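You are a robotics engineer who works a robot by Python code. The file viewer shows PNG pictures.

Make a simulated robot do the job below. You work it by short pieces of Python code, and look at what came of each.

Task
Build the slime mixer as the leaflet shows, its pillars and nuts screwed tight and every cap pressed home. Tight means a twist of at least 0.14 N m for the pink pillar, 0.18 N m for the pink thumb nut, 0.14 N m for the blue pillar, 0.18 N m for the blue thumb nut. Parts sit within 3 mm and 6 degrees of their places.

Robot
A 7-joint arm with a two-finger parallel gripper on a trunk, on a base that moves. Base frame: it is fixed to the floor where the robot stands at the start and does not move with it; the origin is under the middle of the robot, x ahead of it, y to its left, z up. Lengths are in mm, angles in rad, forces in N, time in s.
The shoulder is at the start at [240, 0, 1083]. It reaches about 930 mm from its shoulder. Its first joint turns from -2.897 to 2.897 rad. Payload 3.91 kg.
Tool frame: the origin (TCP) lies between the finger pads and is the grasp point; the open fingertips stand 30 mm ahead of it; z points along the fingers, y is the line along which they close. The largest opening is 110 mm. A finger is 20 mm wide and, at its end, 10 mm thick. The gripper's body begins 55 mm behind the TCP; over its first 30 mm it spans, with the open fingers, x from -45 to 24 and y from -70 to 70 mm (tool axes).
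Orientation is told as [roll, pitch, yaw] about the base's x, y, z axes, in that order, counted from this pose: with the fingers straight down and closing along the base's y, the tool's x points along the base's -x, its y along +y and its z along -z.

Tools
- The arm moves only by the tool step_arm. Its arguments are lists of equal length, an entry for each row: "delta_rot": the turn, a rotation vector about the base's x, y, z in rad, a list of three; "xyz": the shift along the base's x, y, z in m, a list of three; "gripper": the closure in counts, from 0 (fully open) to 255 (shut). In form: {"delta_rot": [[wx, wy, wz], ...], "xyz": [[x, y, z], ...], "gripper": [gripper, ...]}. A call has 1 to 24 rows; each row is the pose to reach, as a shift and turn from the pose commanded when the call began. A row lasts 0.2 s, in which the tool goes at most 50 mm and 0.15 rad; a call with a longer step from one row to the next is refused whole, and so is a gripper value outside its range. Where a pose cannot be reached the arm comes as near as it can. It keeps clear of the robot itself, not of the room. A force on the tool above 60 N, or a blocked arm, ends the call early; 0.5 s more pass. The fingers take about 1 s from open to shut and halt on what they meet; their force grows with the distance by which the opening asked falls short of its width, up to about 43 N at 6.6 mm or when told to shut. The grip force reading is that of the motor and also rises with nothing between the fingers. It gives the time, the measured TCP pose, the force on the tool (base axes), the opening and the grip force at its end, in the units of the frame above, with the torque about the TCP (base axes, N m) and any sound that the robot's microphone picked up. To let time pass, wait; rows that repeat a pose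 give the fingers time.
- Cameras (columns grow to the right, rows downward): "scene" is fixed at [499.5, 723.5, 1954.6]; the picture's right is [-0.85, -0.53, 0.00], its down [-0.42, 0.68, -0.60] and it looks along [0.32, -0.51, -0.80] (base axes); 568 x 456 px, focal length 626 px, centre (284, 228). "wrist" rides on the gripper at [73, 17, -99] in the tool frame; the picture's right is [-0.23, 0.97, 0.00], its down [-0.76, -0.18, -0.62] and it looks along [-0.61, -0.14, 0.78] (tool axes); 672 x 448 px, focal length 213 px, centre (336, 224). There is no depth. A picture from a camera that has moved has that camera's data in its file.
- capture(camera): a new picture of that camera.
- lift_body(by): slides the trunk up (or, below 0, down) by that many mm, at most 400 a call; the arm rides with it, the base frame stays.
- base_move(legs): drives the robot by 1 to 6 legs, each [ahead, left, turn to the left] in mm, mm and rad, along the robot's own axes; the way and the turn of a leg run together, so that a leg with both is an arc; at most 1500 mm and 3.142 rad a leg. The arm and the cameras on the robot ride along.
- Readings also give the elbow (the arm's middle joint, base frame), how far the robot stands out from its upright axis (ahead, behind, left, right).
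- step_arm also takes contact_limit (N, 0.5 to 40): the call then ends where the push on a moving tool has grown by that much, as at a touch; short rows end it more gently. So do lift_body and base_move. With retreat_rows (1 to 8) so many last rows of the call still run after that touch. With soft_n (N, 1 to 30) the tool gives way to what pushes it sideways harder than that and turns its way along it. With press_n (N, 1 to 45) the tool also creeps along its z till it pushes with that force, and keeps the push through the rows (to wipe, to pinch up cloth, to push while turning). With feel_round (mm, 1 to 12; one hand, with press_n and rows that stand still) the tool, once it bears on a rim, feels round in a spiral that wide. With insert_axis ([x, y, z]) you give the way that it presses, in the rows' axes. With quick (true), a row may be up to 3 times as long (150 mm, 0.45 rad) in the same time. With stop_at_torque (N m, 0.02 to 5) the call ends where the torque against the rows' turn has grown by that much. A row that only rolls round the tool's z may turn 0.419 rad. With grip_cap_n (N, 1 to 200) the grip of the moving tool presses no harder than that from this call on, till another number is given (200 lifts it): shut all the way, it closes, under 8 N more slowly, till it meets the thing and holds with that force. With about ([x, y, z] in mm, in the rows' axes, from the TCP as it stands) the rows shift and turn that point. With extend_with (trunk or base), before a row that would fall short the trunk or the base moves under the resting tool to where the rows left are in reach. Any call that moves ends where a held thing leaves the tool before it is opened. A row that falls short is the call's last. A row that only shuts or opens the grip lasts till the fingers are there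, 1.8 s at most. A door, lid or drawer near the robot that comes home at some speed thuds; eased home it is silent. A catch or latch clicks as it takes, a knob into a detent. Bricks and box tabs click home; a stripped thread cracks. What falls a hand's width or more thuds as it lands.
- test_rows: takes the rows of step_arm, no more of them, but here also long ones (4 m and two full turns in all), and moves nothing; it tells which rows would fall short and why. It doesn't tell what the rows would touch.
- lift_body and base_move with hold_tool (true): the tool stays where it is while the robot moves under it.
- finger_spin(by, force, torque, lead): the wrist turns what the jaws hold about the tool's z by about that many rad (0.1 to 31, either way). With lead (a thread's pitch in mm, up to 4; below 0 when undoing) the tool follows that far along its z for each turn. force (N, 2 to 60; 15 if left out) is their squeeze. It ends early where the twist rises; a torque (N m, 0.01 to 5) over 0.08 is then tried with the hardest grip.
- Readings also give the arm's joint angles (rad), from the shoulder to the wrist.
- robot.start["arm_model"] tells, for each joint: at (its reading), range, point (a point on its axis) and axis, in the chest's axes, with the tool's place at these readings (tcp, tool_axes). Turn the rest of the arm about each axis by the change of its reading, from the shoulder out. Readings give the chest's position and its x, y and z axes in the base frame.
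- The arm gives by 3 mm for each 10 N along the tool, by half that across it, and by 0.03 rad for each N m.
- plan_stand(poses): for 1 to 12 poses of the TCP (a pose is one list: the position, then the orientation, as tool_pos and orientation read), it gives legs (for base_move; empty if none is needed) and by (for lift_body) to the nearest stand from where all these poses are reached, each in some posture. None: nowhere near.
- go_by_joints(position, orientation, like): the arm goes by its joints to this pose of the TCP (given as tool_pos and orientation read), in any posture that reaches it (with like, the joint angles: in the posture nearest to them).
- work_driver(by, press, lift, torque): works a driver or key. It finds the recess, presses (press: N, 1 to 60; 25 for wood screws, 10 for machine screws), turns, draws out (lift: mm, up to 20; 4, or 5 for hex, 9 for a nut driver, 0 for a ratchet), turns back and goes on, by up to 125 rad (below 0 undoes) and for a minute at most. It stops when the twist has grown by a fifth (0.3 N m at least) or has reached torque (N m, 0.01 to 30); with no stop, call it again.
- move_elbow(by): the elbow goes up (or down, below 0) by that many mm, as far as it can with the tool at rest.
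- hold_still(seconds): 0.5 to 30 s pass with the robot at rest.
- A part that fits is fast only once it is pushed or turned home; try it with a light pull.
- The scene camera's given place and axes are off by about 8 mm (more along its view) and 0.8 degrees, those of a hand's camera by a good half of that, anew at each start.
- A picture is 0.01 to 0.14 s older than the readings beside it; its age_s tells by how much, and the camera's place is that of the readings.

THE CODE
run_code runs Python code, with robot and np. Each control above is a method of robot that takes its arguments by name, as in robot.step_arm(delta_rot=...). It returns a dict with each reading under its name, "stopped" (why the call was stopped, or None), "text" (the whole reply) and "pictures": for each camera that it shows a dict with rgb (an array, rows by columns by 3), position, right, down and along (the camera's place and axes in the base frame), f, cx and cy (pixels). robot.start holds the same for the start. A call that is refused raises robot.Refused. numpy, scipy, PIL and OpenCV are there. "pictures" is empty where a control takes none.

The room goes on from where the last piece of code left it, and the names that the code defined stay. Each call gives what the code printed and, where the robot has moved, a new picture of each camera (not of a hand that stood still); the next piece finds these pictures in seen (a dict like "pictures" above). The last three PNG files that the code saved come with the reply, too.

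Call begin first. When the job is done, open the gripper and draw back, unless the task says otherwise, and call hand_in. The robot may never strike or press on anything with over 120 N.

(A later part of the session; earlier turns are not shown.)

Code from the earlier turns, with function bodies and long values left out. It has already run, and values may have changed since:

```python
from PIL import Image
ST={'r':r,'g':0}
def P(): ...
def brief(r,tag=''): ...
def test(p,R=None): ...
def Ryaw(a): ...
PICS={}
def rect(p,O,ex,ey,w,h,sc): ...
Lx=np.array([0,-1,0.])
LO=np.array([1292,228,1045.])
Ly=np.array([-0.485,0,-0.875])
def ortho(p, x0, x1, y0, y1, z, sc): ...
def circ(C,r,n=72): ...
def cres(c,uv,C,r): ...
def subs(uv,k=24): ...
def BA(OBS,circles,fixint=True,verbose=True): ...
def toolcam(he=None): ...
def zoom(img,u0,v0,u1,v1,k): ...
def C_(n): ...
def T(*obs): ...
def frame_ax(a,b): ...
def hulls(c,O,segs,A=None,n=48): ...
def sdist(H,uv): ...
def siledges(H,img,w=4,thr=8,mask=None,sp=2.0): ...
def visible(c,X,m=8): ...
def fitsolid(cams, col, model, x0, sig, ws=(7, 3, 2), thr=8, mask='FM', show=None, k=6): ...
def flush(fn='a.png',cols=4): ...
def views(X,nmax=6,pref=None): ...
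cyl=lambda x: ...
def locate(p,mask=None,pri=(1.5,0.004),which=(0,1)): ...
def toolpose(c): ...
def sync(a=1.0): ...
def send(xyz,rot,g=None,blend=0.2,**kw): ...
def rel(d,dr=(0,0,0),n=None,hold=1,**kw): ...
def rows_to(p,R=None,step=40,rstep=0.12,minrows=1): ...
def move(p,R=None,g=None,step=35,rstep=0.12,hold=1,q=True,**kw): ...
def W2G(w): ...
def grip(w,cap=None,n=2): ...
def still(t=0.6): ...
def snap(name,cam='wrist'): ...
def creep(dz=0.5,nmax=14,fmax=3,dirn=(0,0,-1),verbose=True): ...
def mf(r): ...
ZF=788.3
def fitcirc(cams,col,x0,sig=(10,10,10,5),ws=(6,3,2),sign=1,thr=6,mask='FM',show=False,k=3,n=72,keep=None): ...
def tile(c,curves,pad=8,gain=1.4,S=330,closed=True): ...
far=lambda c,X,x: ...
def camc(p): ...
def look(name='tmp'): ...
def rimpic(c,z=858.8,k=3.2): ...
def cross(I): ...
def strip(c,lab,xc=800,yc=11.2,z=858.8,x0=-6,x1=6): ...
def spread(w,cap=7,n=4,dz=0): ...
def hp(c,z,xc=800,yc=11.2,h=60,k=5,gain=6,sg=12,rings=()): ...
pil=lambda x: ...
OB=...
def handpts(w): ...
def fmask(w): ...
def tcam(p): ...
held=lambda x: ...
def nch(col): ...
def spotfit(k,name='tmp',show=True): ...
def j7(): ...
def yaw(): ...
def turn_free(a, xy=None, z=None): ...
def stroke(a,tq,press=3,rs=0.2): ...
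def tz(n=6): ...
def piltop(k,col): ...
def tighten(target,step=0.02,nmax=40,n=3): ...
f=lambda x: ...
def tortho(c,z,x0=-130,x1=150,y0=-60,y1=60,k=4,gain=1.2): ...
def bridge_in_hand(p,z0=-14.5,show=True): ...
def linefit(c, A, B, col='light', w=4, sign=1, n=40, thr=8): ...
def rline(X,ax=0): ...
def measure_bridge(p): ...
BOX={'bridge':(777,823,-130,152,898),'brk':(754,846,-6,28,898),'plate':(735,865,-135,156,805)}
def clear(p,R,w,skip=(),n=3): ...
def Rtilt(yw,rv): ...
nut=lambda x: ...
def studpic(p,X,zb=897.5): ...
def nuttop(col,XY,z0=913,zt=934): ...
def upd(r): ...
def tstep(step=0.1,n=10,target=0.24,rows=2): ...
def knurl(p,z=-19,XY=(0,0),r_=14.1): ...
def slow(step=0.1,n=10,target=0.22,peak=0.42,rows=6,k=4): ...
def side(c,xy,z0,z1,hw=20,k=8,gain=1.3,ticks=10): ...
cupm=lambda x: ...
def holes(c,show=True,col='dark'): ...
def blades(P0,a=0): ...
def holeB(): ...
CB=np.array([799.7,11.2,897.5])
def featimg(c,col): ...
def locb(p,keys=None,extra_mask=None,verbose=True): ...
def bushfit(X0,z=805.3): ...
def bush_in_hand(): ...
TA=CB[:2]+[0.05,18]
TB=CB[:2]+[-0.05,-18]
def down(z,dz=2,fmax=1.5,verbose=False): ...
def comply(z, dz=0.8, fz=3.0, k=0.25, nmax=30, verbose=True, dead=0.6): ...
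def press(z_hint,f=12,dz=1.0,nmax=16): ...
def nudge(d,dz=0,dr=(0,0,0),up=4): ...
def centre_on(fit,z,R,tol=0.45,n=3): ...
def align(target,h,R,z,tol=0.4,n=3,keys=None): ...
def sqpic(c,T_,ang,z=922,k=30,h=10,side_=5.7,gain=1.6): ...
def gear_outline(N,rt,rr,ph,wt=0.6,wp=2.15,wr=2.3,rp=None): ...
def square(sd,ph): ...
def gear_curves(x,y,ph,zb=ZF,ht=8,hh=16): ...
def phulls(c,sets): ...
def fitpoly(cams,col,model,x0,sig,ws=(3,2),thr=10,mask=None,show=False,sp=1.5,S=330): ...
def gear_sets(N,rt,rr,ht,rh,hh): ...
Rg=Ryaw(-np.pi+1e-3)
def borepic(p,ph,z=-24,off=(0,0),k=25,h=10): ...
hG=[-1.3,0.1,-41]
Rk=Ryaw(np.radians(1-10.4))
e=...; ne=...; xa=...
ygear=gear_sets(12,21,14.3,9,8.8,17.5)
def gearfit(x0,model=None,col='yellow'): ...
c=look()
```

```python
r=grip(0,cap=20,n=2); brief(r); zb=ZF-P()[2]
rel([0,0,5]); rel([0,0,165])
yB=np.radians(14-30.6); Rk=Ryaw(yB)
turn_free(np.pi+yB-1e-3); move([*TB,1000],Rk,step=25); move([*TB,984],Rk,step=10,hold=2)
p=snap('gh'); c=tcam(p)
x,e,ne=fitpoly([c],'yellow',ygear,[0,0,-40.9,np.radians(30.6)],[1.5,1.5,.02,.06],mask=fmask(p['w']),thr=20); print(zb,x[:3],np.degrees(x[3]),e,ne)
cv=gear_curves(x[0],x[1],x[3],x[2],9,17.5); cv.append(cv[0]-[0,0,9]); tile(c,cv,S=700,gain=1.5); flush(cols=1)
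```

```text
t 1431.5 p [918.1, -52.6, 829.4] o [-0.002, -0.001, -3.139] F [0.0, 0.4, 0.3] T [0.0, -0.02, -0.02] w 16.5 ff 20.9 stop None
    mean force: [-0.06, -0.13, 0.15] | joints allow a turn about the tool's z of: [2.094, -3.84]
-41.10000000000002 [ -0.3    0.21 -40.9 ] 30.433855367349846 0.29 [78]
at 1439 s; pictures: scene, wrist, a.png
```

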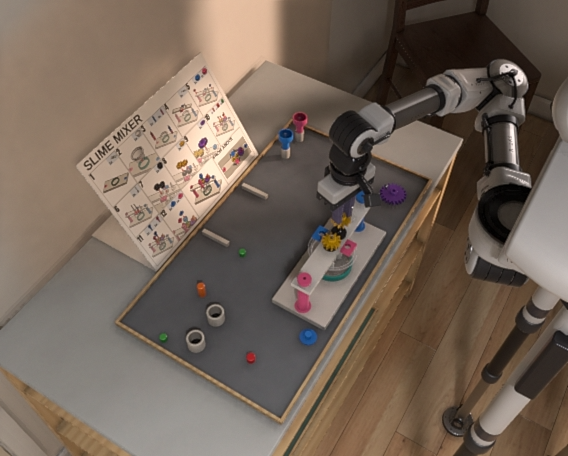

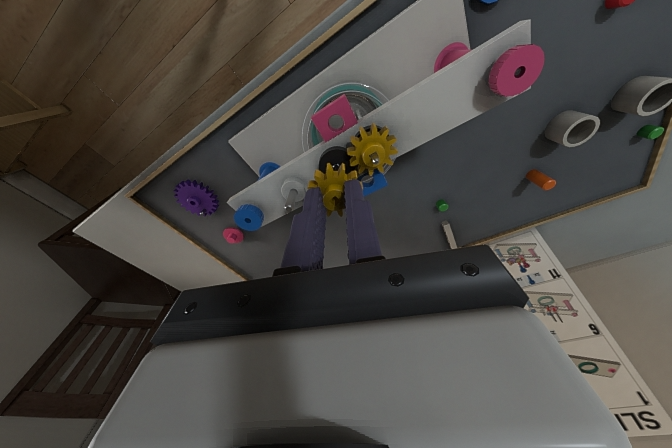

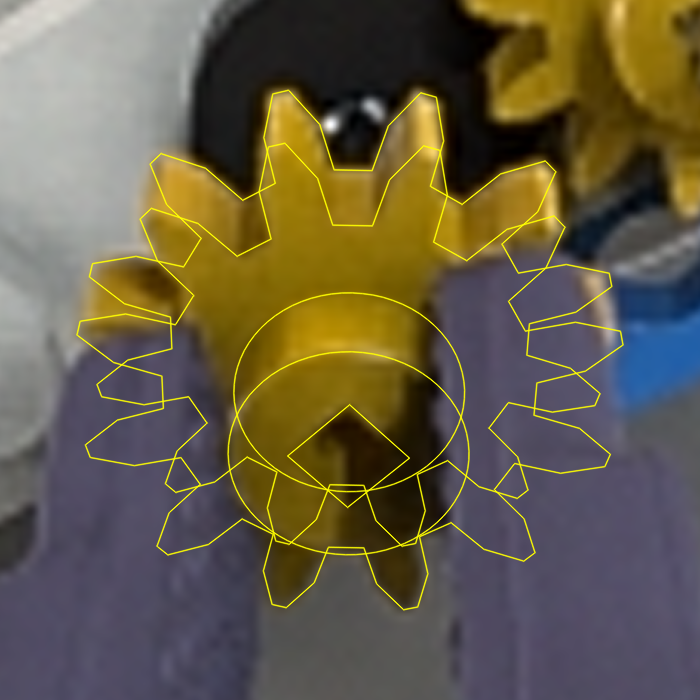

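```python
hG=[-0.3,0.15,-41]; Rk=Ryaw(np.radians(14-30.5))
c=align(TB+[0.1,0.25],hG,Rk,977,keys=['BP','NP','NB'])
comply(942,dz=1.0,fz=2.5,nmax=40,verbose=True)
```

```text
loc [-0.27 -0.18  0.16] [ 0.1  0.5 -2.4] {'BP': 37, 'NP': 48} res 0.18
   err [0.7  0.18] z 984.2 rot [-0.6 -0.8  5.2]
   loc [-0.58 -0.76  0.09] [-0.6  0.7 -2. ] {'BP': 38, 'NP': 48} res 0.21
   err [0.32 0.61] z 976.9 rot [ 0.1 -1.   4.8]
   loc [0.46 0.62 0.01] [ 0.1 -0.  -2. ] {'BP': 37, 'NP': 48} res 0.20
   err [-1.   -1.29] z 976.9 rot [-0.6 -0.2  4.8]
   loc [0.85 0.29 0.26] [ 0.2 -0.3 -2.2] {'BP': 36, 'NP': 48} res 0.16
   err [-0.61  0.07] z 977.2 rot [-0.7 -0.   5. ]
  cp [800.6   -6.88 976.25] rd [799.9, -5.7, 978.1] F [-0.01 -0.1  -0.33] T [0.04, -0.01, 0.01]
  cp [800.6   -6.88 975.25] rd [800.8, -7.7, 974.9] F [0.15 0.   0.47] T [-0.02, 0.0, -0.01]
  cp [800.6   -6.88 974.25] rd [800.2, -7.4, 975.7] F [-0.15 -0.34  0.01] T [0.02, 0.01, -0.03]
  cp [800.6   -6.88 973.25] rd [800.9, -6.6, 972.5] F [-0.07  0.44 -0.12] T [0.03, 0.03, -0.01]
  cp [800.6   -6.88 972.25] rd [800.8, -6.0, 970.7] F [ 0.04  0.26 -0.17] T [0.02, 0.03, -0.02]
  cp [800.6   -6.88 971.25] rd [800.3, -7.5, 969.7] F [-0.04  0.07 -0.07] T [0.02, 0.0, -0.01]
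  cp [800.6   -6.88 970.25] rd [799.7, -6.8, 970.1] F [ 0.02 -0.06 -0.07] T [0.03, 0.02, 0.0]
  cp [800.6   -6.88 969.25] rd [800.0, -8.4, 968.2] F [-0.06  0.04 -0.26] T [0.01, -0.02, 0.01]
  cp [800.6   -6.88 968.25] rd [801.3, -8.2, 967.4] F [-0.19  0.03 -0.19] T [-0.02, -0.04, 0.0]
  cp [800.6   -6.88 967.25] rd [799.5, -5.7, 967.6] F [-0.17  0.1  -0.18] T [0.0, -0.01, -0.01]
  cp [800.6   -6.88 966.25] rd [799.5, -5.7, 967.7] F [ 0.18  0.04 -0.03] T [-0.02, 0.0, 0.02]
  cp [800.6   -6.88 965.25] rd [800.6, -6.5, 965.1] F [ 0.13  0.12 -0.04] T [-0.01, 0.01, 0.03]
  cp [800.6   -6.88 964.25] rd [800.6, -7.1, 962.7] F [-0.11 -0.01 -0.37] T [0.01, 0.0, -0.02]
  cp [800.6   -6.88 963.25] rd [800.6, -7.1, 962.7] F [-0.13 -0.25 -0.14] T [-0.01, -0.02, -0.01]
  cp [800.6   -6.88 962.25] rd [800.5, -7.3, 962.7] F [-0.21  0.08 -0.23] T [0.0, 0.01, 0.08]
  cp [800.6   -6.88 961.25] rd [801.0, -6.9, 960.3] F [ 0.09 -0.14 -0.1 ] T [0.01, 0.01, 0.0]
  cp [800.6   -6.88 960.25] rd [799.8, -6.4, 961.0] F [ 0.24 -0.13  0.05] T [0.03, -0.03, -0.04]
  cp [800.6   -6.88 959.25] rd [799.7, -6.4, 959.8] F [-0.04  0.05  0.41] T [-0.04, -0.01, 0.01]
  cp [800.6   -6.88 958.25] rd [800.5, -6.7, 957.9] F [ 0.32 -0.14  0.01] T [0.02, 0.02, 0.04]
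  cp [800.6   -6.88 957.25] rd [799.6, -6.9, 957.4] F [-0.06  0.09 -0.12] T [-0.01, 0.0, -0.01]
  cp [800.6   -6.88 956.25] rd [798.7, -7.6, 955.9] F [ 0.05  0.23 -0.35] T [-0.02, -0.01, -0.01]
  cp [800.6   -6.88 955.25] rd [800.5, -7.3, 953.8] F [ 0.09  0.24 -0.2 ] T [-0.02, 0.02, -0.01]
  cp [800.6   -6.88 954.25] rd [801.0, -7.3, 954.6] F [ 0.1  -0.04 -0.32] T [0.01, 0.0, 0.0]
  cp [800.6   -6.88 953.25] rd [800.6, -6.8, 952.9] F [ 0.35  0.09 -0.38] T [-0.01, -0.03, 0.0]
  cp [800.6   -6.88 952.25] rd [800.5, -7.5, 952.2] F [ 0.26  0.11 -0.18] T [-0.01, -0.02, 0.01]
  cp [800.6   -6.88 951.25] rd [801.0, -6.1, 950.9] F [-0.17  0.24  0.12] T [0.0, 0.02, 0.03]
  cp [800.6   -6.88 950.25] rd [801.0, -6.1, 950.1] F [ 0.22  0.2  -0.31] T [0.01, -0.02, 0.0]
  cp [800.6   -6.88 949.25] rd [801.0, -6.2, 950.1] F [-0.08  0.37 -0.18] T [0.0, 0.02, -0.01]
  cp [800.6   -6.88 948.25] rd [799.8, -5.5, 947.8] F [-0.37 -0.02 -0.17] T [0.0, -0.01, 0.02]
  cp [800.6   -6.88 947.25] rd [800.2, -7.1, 947.1] F [ 0.12 -0.02 -0.36] T [0.01, -0.03, 0.0]
  cp [800.6   -6.88 946.25] rd [799.8, -6.4, 947.6] F [-0.51  0.06  3.11] T [-0.02, 0.08, -0.03]
at 1471 s; pictures: scene, wrist
```

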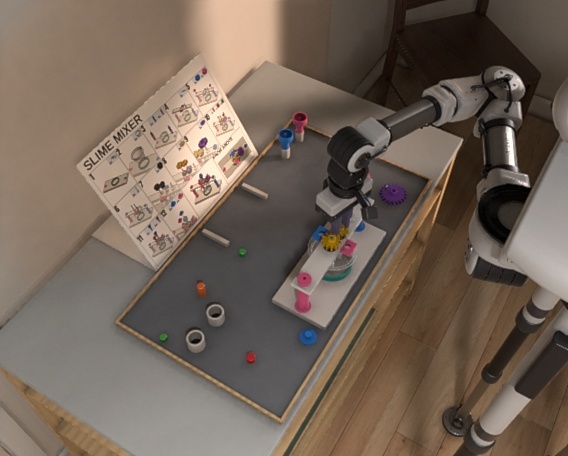

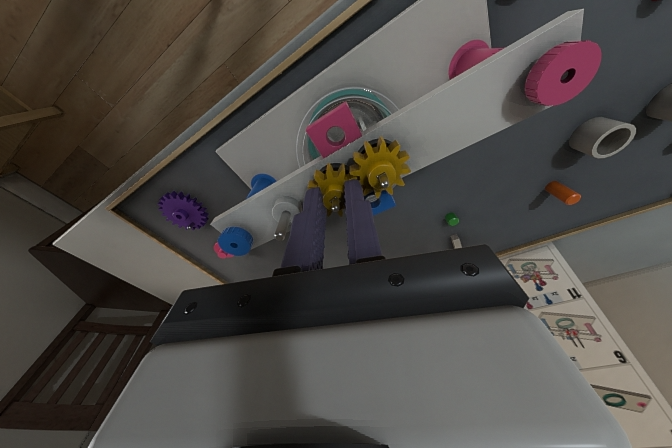

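```python
rel([0,0,1.0],blend=0); grip(24,cap=200,n=2); rel([0,0,40],n=4); grip(40,n=1); sync(0.5)
move([860,-35,980],Ryaw(0)); tp,tR,c=locb(snap('gb'),['BP','BB','NP','NB'])
def gears_now(c,w):
    out=[]
    for T_,ph in ((TA,0),(TB,np.radians(14))):
        x,e,ne=fitpoly([c],'yellow',ygear,[*T_,905.7,ph],[1,1,.05,.06],mask=fmask(w),thr=20); out.append(x); print(x[:3]-[*T_,0],np.degrees(x[3]).round(1),e,ne)
    return out
gn=gears_now(c,40)
Image.fromarray(np.clip(ortho(c,765,835,-90,60,914.7,8)*1.3,0,255).astype(np.uint8)).save('a.png')
cgb=c
move([800,-55,985],Ryaw(0)); _,_,cp1=locb(snap('po1'),['BP','BB','NP','NB'])
move([800,-55,985],Ryaw(-1.57)); _,_,cp2=locb(snap('po2'),['BP','BB','NP','NB'])
TP=CB[:2]+[0,-66]
Image.fromarray(np.hstack([side(k,TP,885,945,hw=18,k=10) for k in (cp1,cp2,cgb)])).save('b.png')
move([850,-255,985],Ryaw(0)); move([850,-268,890],Ryaw(0),step=20); c=look('pg0')
Image.fromarray(np.clip(ortho(c,725,825,-300,-200,797.3,8)*1.8,0,255).astype(np.uint8)).save('c.png')
```

```text
loc [ 0.29 -0.88  0.64] [-2.2  1.  -1.5] {'BP': 34, 'BB': 37, 'NP': 48, 'NB': 43} res 0.19
[ -0.03  -0.8  905.67] 1.4 0.35 [194]
[  0.46  -0.93 905.67] 13.9 0.36 [256]
   loc [ 0.87 -0.73  1.05] [-4.  -1.2 -3.8] {'BP': 41, 'BB': 34, 'NP': 48, 'NB': 44} res 0.17
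   loc [-1.66 -1.01 -0.12] [2.  1.8 1.4] {'BP': 48, 'BB': 38, 'NB': 48} res 0.19
at 1484 s; pictures: scene, wrist, a.png, b.png, c.png
```

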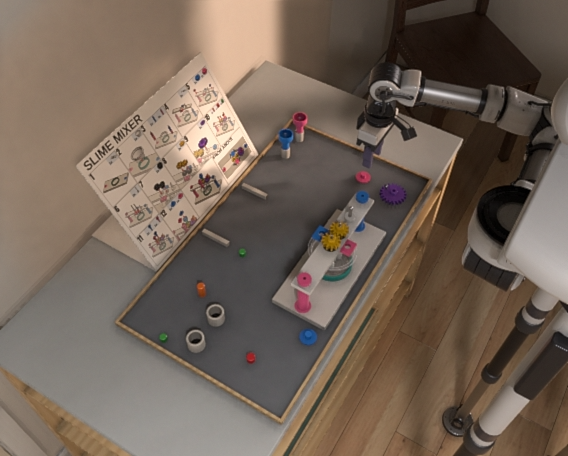

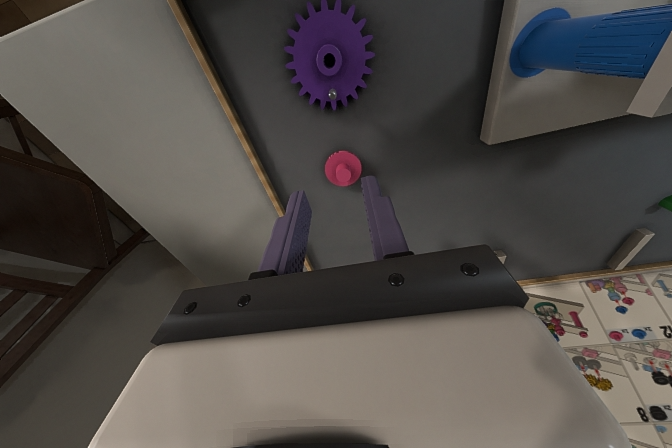

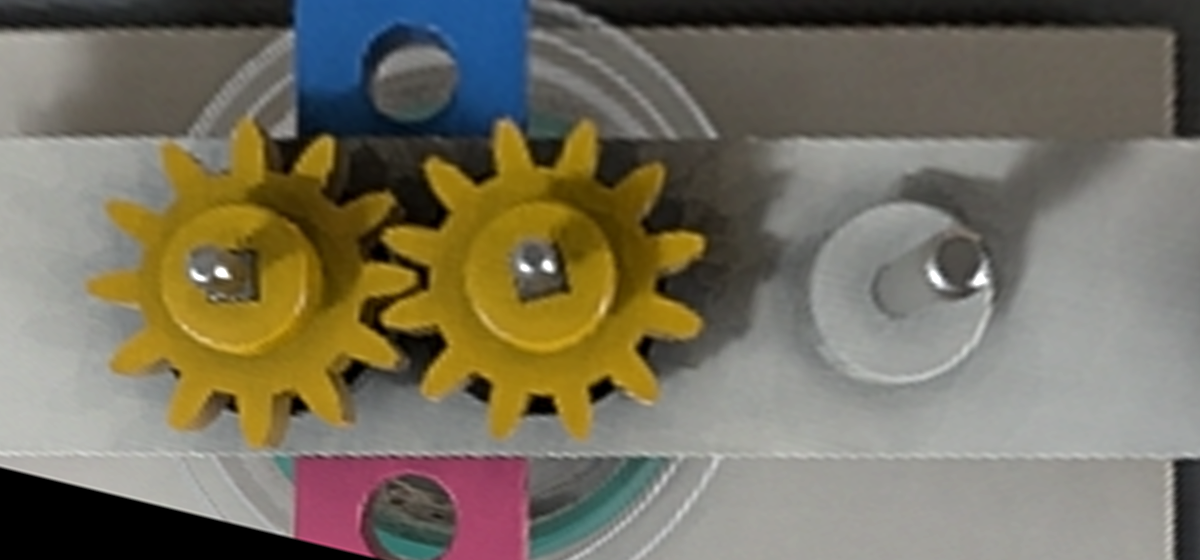

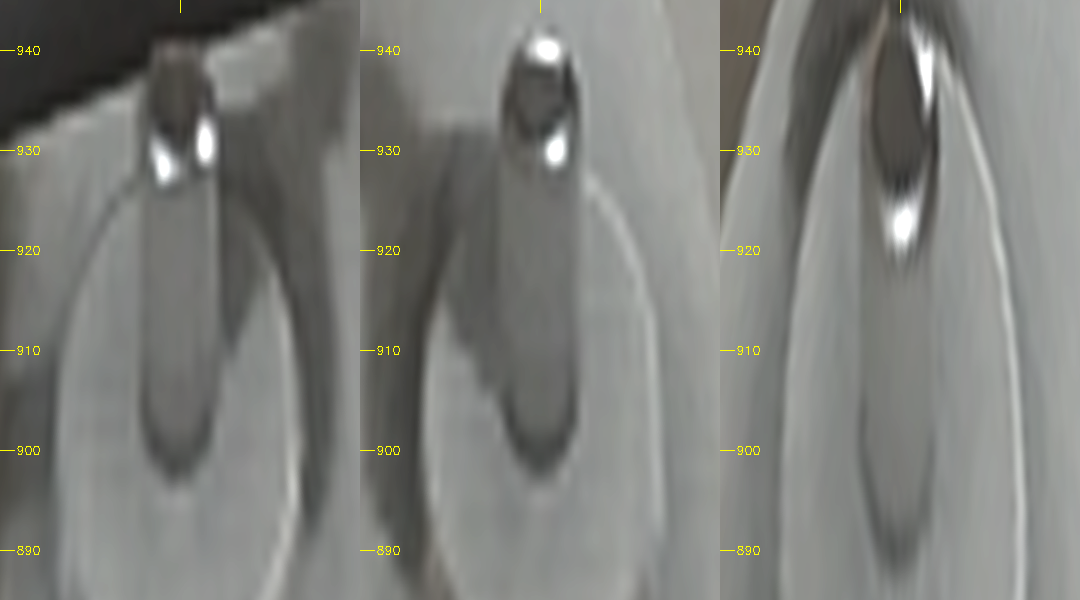

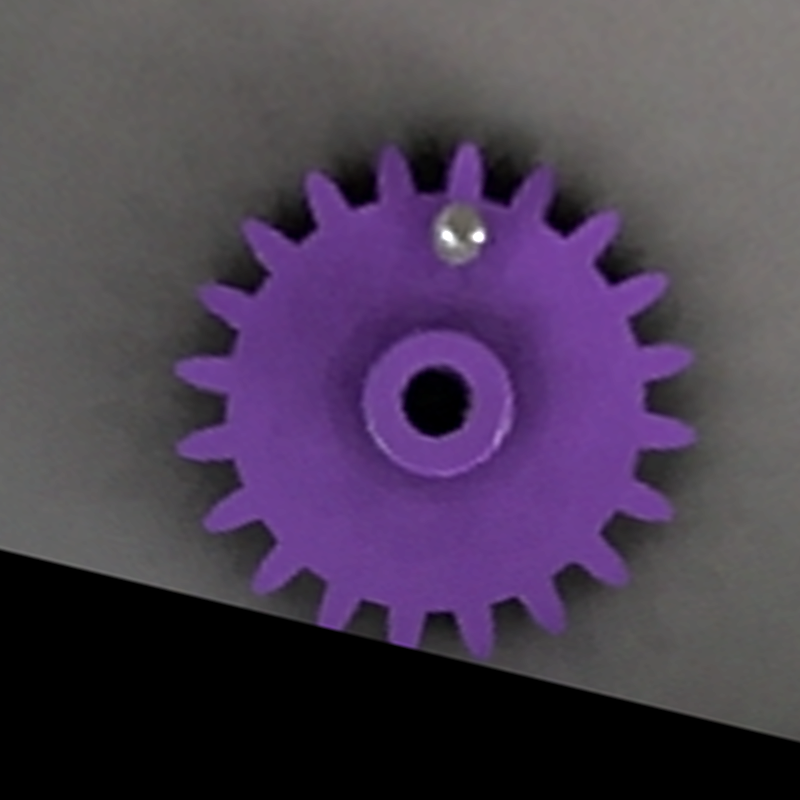

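```python
I=rect(camc(PICS['L5']),LO+245*Ly+338*Lx,Lx,Ly,66,36,20)
I2=rect(camc(PICS['L5']),LO+120*Ly+170*Lx,Lx,Ly,170,90,8)
Image.fromarray(I).save('a.png'); Image.fromarray(I2).save('b.png')
```

```text
at 1484 s; pictures: a.png, b.png
```

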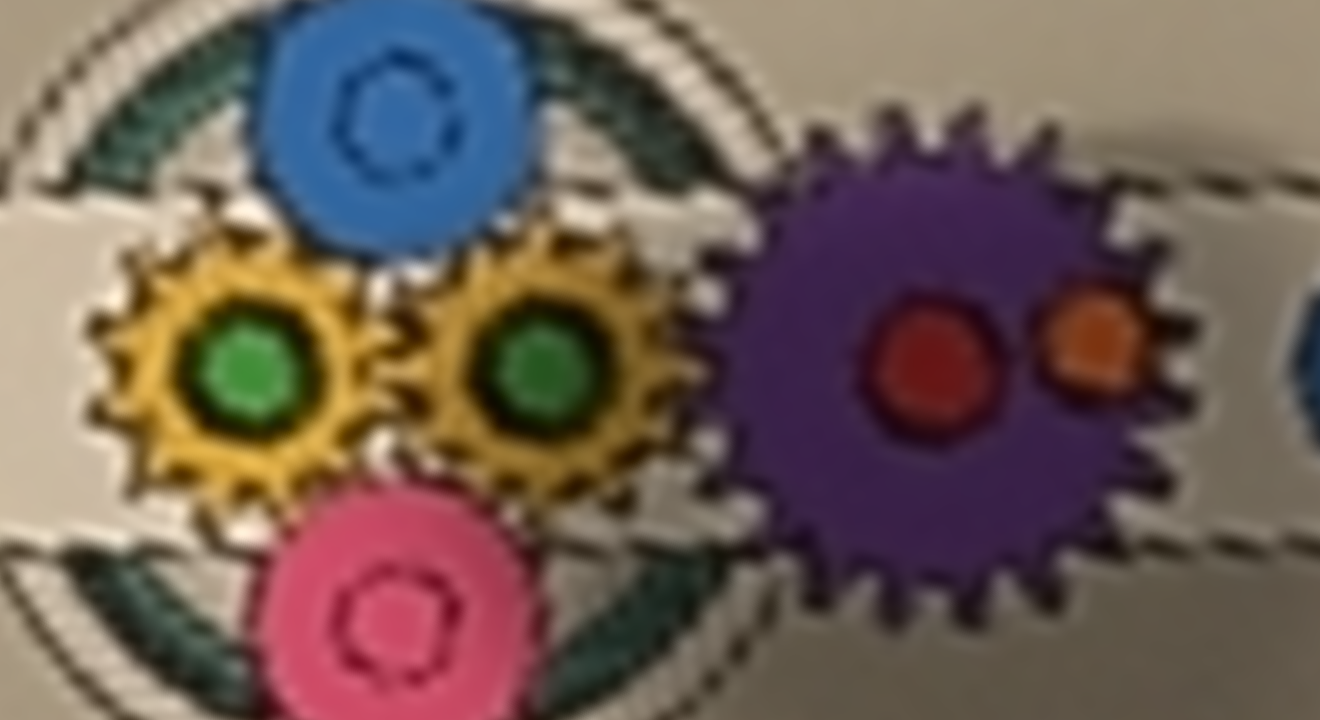

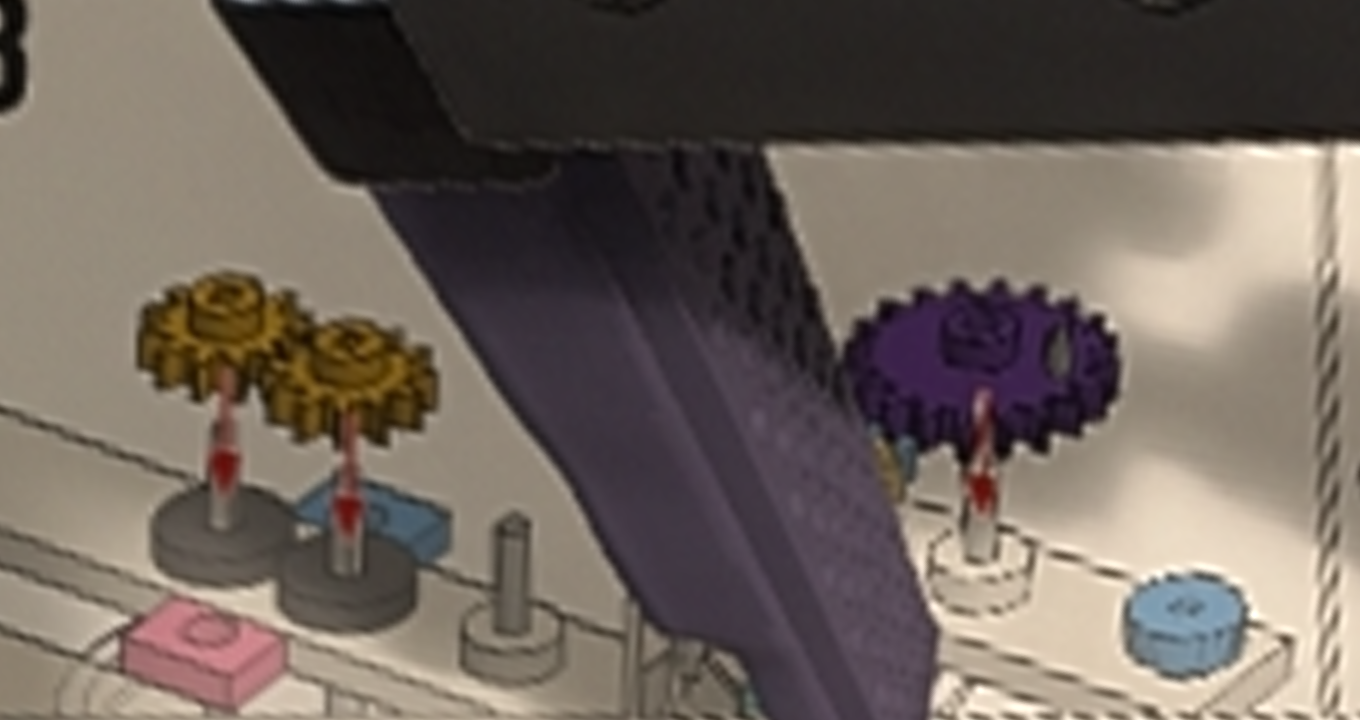

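```python
pgear=gear_sets(20,33,26.3,9,9,17.5)
def pcurves(x,y,ph,zb):
    O=np.array([x,y,zb]); g=gear_outline(20,33,26.3,ph); pin=O+[20*np.cos(ph),20*np.sin(ph),0]
    return [O+g+[0,0,9],circ(O+[0,0,17.5],9),circ(O+[0,0,17.5],4.3),circ(pin+[0,0,9],3),circ(pin+[0,0,23],2)]
xp,e,ne=fitpoly([c],'purple',pgear,[774.75,-254.5,ZF,np.radians(-8.2)],[2,2,.05,.05],thr=12); print(xp[:3],np.degrees(xp[3]),e,ne)
for n in ('d7','d5','g1'):
    k=C_(n) if n!='g1' else camc(PICS[n]); tile(k,pcurves(xp[0],xp[1],xp[3],ZF),S=500,gain=2)
Rp=Ryaw(xp[3]); print(clear([*xp[:2],829],Rp,30),test([*xp[:2],860],Rp))
grip(30,n=1); move([*xp[:2],890],Rp); move([*xp[:2],860],Rp,step=10)
centre_on(gearfit(xp,pgear,'purple'),829.5,Rp,n=3); print(ST['gear'],np.degrees(ST['gear'][3]))
k=look(); tile(k,pcurves(*ST['gear'][[0,1,3]],ZF),S=500,gain=2); flush(cols=2)
```

```text
[ 774.77 -254.4   788.29] -7.562975818953853 0.22 [378]
[(51.5, 'bridge'), (52.7, 'bluepil'), (87.5, 'plate')] every row is in reach
   centre [ 776.26 -253.22] [1.61 1.52]
   centre [ 774.94 -254.33] [-1.33 -1.11]
   centre [ 774.8  -254.57] [-0.4  -0.46]
   centre [ 775.89 -254.46] [1.01 0.02]
[ 775.89 -254.46  788.17   -0.14] -7.814468103800671
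at 1492 s; pictures: scene, wrist, a.png
```

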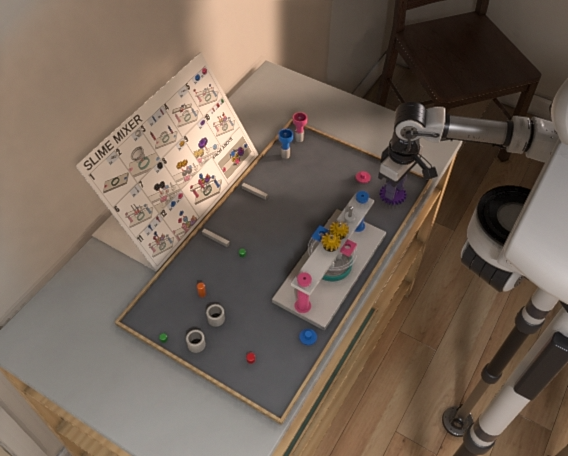

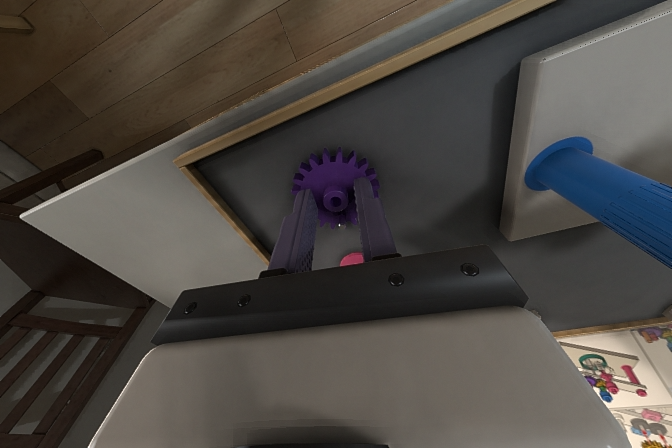

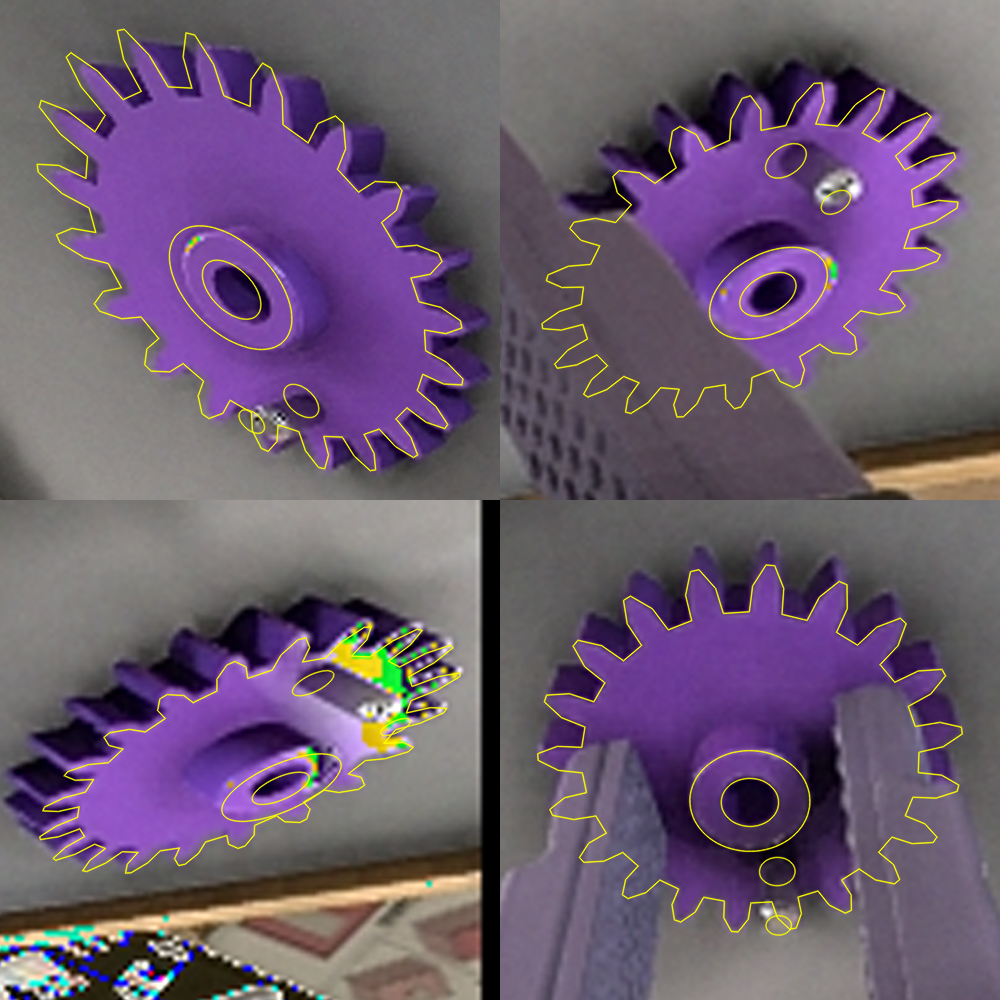

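```python
print(ST['cp'], yaw(), j7())
print(OB); print(BOX)
c=snap('w0.png'); cs=snap('s0.png','scene')
```

```text
[ 774.88 -254.47  829.5 ] -0.13159874373523442 -2.632
{'wh1cup': (942, 252.3, 18, 830), 'wh2cup': (943.8, 323, 18, 830), 'fb': (1065.7, -227.9, 18, 864), 'fp': (1065.7, -297.2, 18, 864), 'bowl': (800, 11.2, 55, 860), 'orange': (1003.8, 218.7, 8, 824), 'post': (800.3, -56.5, 12, 932), 'pinkpil': (800.2, 136, 15, 912), 'bluepil': (800.5, -114.3, 15, 912), 'whA': (799.8, 29.3, 4, 934), 'whB': (799.8, -7.1, 4, 934)}
{'bridge': (777, 823, -130, 152, 898), 'brk': (754, 846, -6, 28, 898), 'plate': (735, 865, -135, 156, 805)}
at 1492 s; pictures: none, as the robot has not moved
```

View /tmp/w0.png

```text
The path /tmp/w0.png does not exist. Please provide a valid path.
```

```python
Image.fromarray(zoom(c['rgb'],0,0,672,448,2)).save('a.png')
Image.fromarray(zoom(cs['rgb'],0,0,568,456,2)).save('b.png')
```

```text
at 1492 s; pictures: a.png, b.png
```

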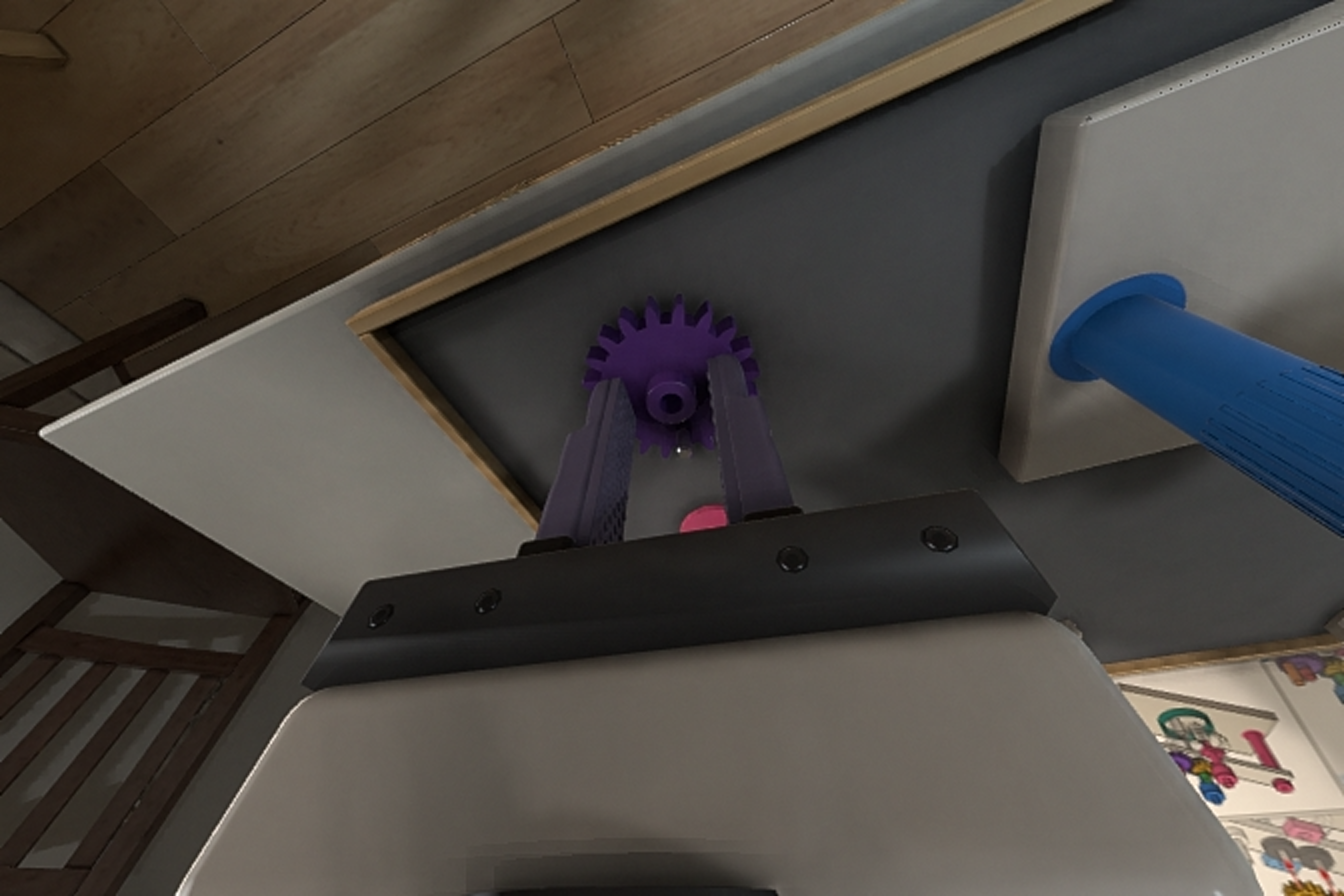

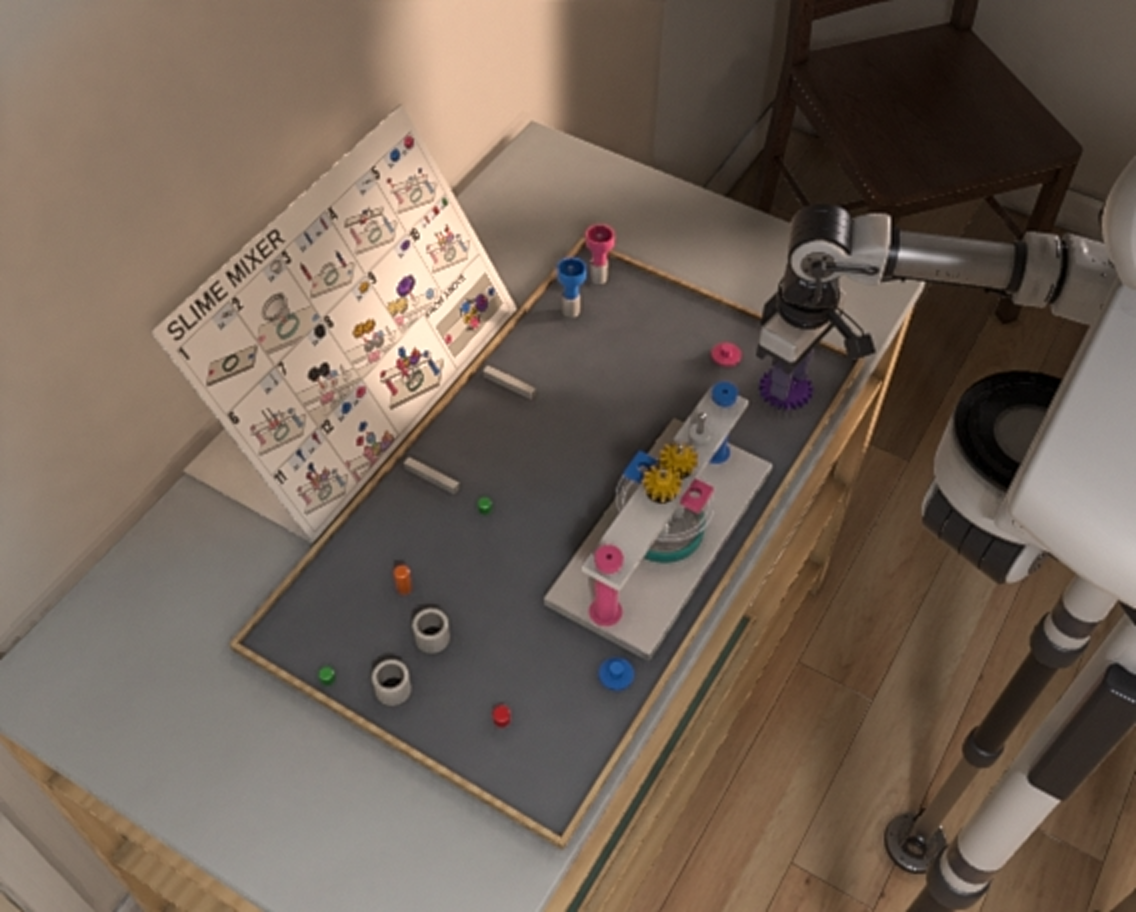

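```python
r=grip(0,cap=20,n=2); brief(r)
r=still(0.6); brief(r)
r=rel([0,0,6],n=2,hold=2); brief(r)
r=rel([0,0,60],hold=3); brief(r)
p=snap('pg_hand'); ct=tcam(p); w=ST['r']['grip_width']
x,e,ne=fitpoly([ct],'purple',pgear,[1,0,-41.2,0],[2,2,.1,.06],mask=fmask(w),thr=10,show=True,S=660); print(x,np.degrees(x[3]),e,ne)
tile(ct,pcurves(*x[[0,1,3,2]]),S=660); flush('a.png',2)
```

```text
t 1493.6 p [773.9, -253.5, 829.7] o [-0.004, 0.001, -0.13] F [0.0, 0.0, -0.6] T [-0.03, 0.03, -0.02] w 17.1 ff 20.6 stop None
    mean force: [0.11, 0.09, -0.1] | joints allow a turn about the tool's z of: [5.76, -0.349]
 t 1494.2 p [773.9, -253.5, 829.7] o [-0.004, 0.001, -0.13] F [0.8, -0.2, 0.3] T [0.04, -0.01, 0.0] w 17.1 ff 19.9 stop None
    mean force: [-0.37, -0.3, 0.19]
 t 1495.1 p [774.3, -255.0, 836.4] o [-0.004, 0.001, -0.13] F [-0.1, 0.3, 0.1] T [-0.01, 0.0, 0.01] w 17.1 ff 20.6 stop None
    mean force: [0.36, -0.62, -0.61] | joints allow a turn about the tool's z of: [5.585, -0.349]
 t 1496.2 p [774.5, -253.6, 896.5] o [-0.003, 0.001, -0.13] F [0.1, -0.7, 0.7] T [-0.01, 0.01, 0.0] w 17.1 ff 20.5 stop None
    mean force: [-0.57, 0.13, 0.37] | joints allow a turn about the tool's z of: [5.585, -0.349]
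[  1.08  -0.02 -41.36  -0.01] -0.3870737808304756 0.29 [165]
at 1496 s; pictures: scene, wrist, a.png
```

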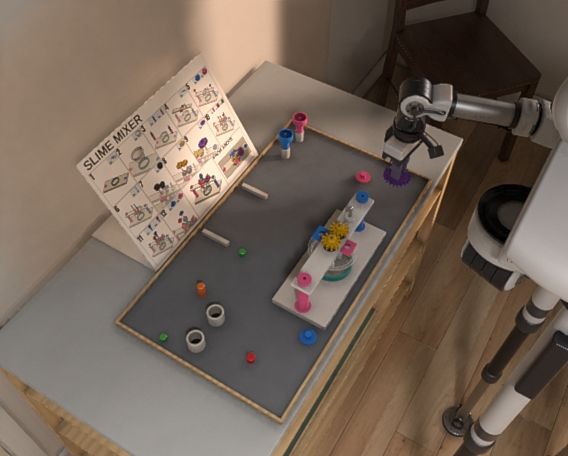

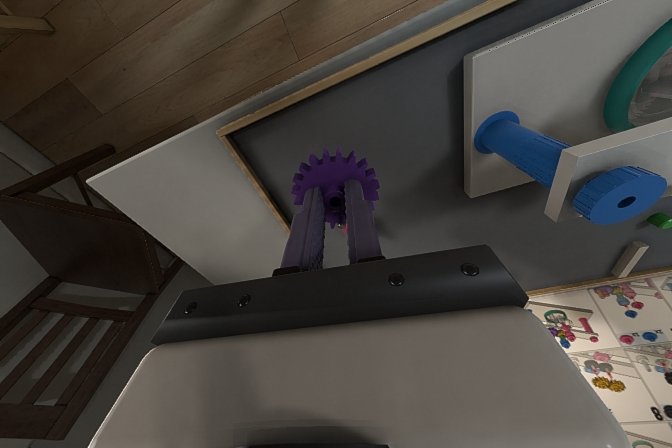

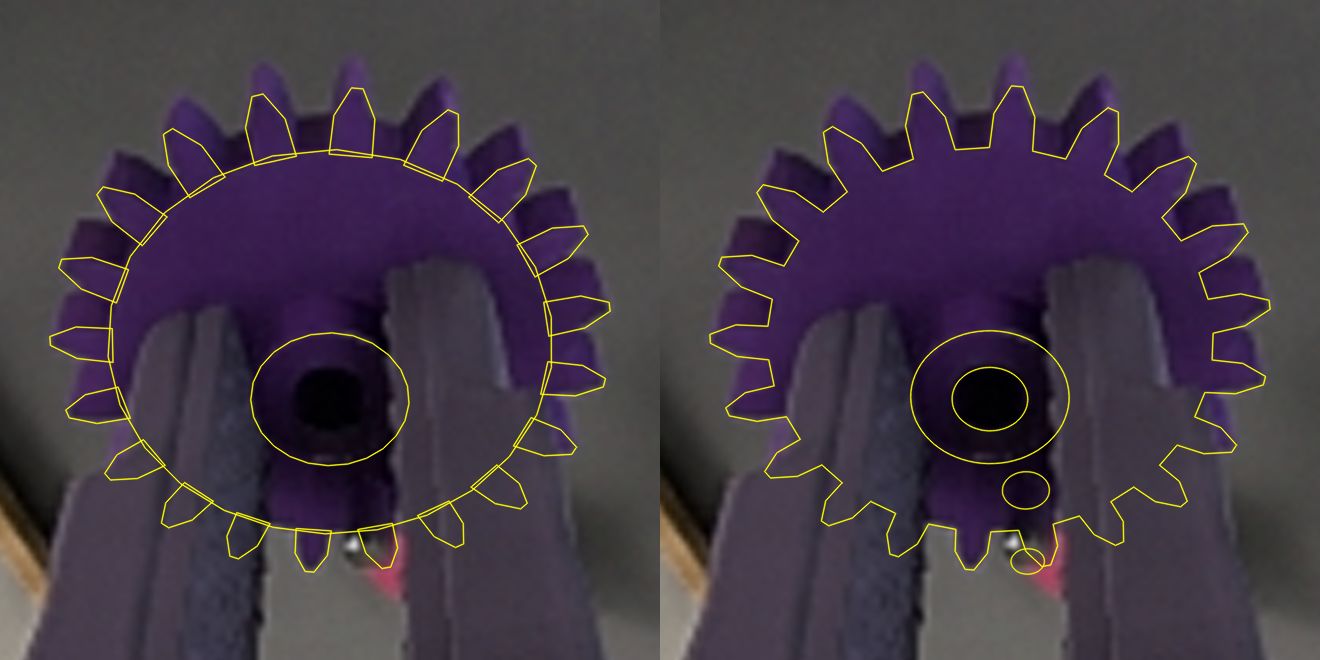

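```python
hP=np.array([1.08,0,-41.3])
print(TP)
r=move([775,-240,1010],Ryaw(yaw()))
RP=Ryaw(np.radians(-89.0))
r=turn_free(np.radians(-89.0)-yaw(),z=1010)
r=move([TP[0],TP[1]+1,1010],RP,hold=3); brief(r)
print(clear([TP[0],TP[1]+1,947],RP,30,skip=('post',),n=5))
r=move([TP[0],TP[1]+1,988],RP,hold=3,step=10); brief(r)
tp,tR,c=locb(snap('al'),['BP','BB','NB','NP'])
print(tp,ST['cp'])
Image.fromarray(zoom(c['rgb'],0,0,672,448,2)).save('a.png')
```

```text
[799.7 -54.8]
 t 1501.6 p [798.1, -55.3, 1009.1] o [-0.001, -0.002, -1.552] F [-0.1, 0.4, -0.6] T [-0.03, 0.0, -0.02] w 17.1 ff 20.4 stop None
    mean force: [0.27, 0.27, -0.1] | joints allow a turn about the tool's z of: [0.524, -2.443]
[(19.0, 'bridge'), (35.3, 'whB'), (37.9, 'bluepil'), (41.9, 'brk'), (57.0, 'bowl')]
 t 1502.9 p [798.8, -54.9, 988.4] o [-0.001, -0.002, -1.552] F [1.0, 1.1, -0.4] T [0.0, 0.0, 0.04] w 17.1 ff 20.7 stop None
    mean force: [-0.17, -0.05, -0.36] | joints allow a turn about the tool's z of: [0.524, -2.443]
   loc [-1.42 -0.75  0.33] [-0.3  0.7 -1. ] {'BP': 48, 'BB': 38} res 0.18
[798.1  -54.77 988.41] [799.52 -54.02 988.08]
at 1503 s; pictures: scene, wrist, a.png
```

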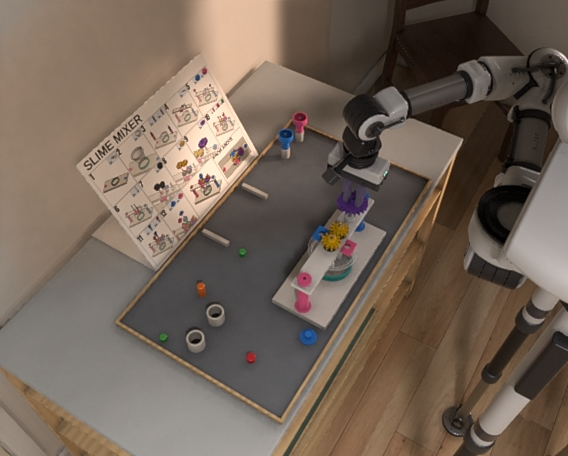

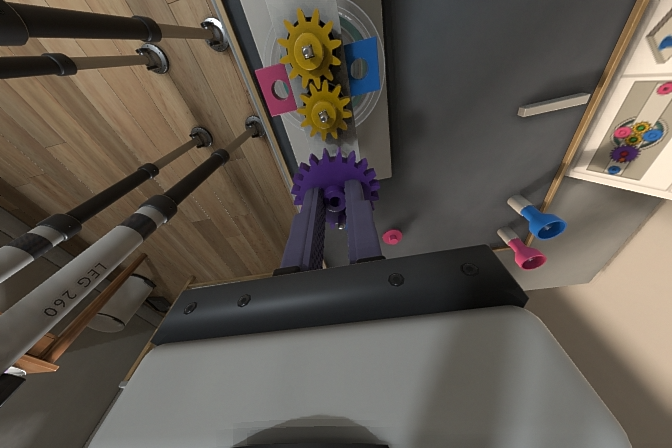

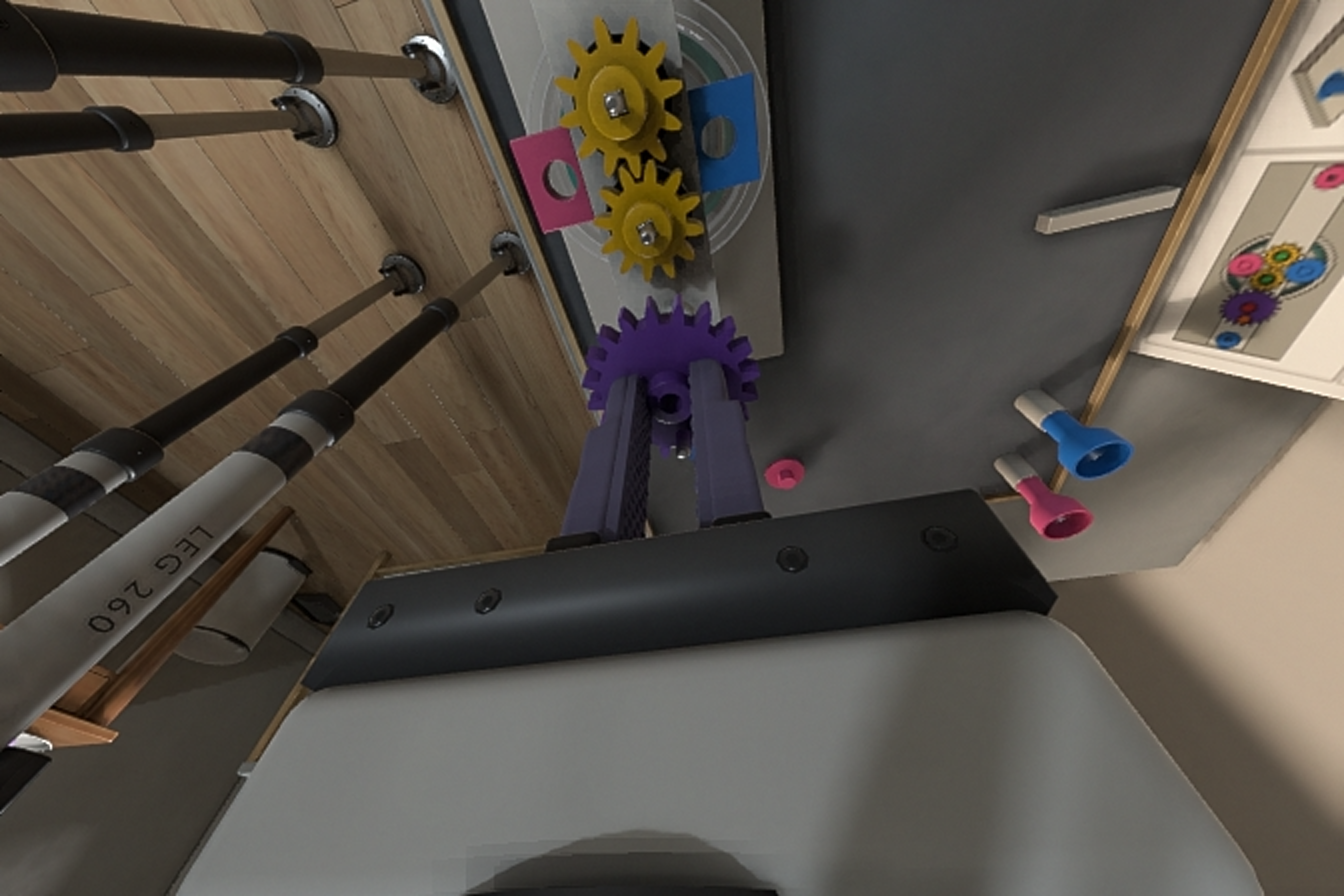

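```python
c=align(TP,hP,RP,980,keys=['BP','BB'],tol=0.5,n=2)
print(ST['cp'],P())
g=gears_now(c,17.1)
```

```text
loc [-1.4  -0.75  0.42] [-0.3  0.7 -0.7] {'BP': 48, 'BB': 36} res 0.18
   err [1.6  1.08] z 988.5 rot [ 0.7 -0.9  0.5]
   loc [-0.79 -0.99  0.65] [-0.3  0.1 -2. ] {'BP': 48, 'BB': 43} res 0.17
   err [-0.63  0.24] z 980.2 rot [ 0.7 -0.3  1.7]
   loc [-1.25  0.3   0.39] [ 0.5  0.6 -1.8] {'BP': 48, 'BB': 40} res 0.22
   err [ 0.35 -1.27] z 979.7 rot [-0.1 -0.8  1.6]
[799.37 -52.45 979.75] [800.  -52.4 978.5]
[ -0.23  -1.   905.67] 1.5 0.42 [271]
[  0.22  -1.43 905.68] 13.5 0.29 [175]
at 1506 s; pictures: scene, wrist
```

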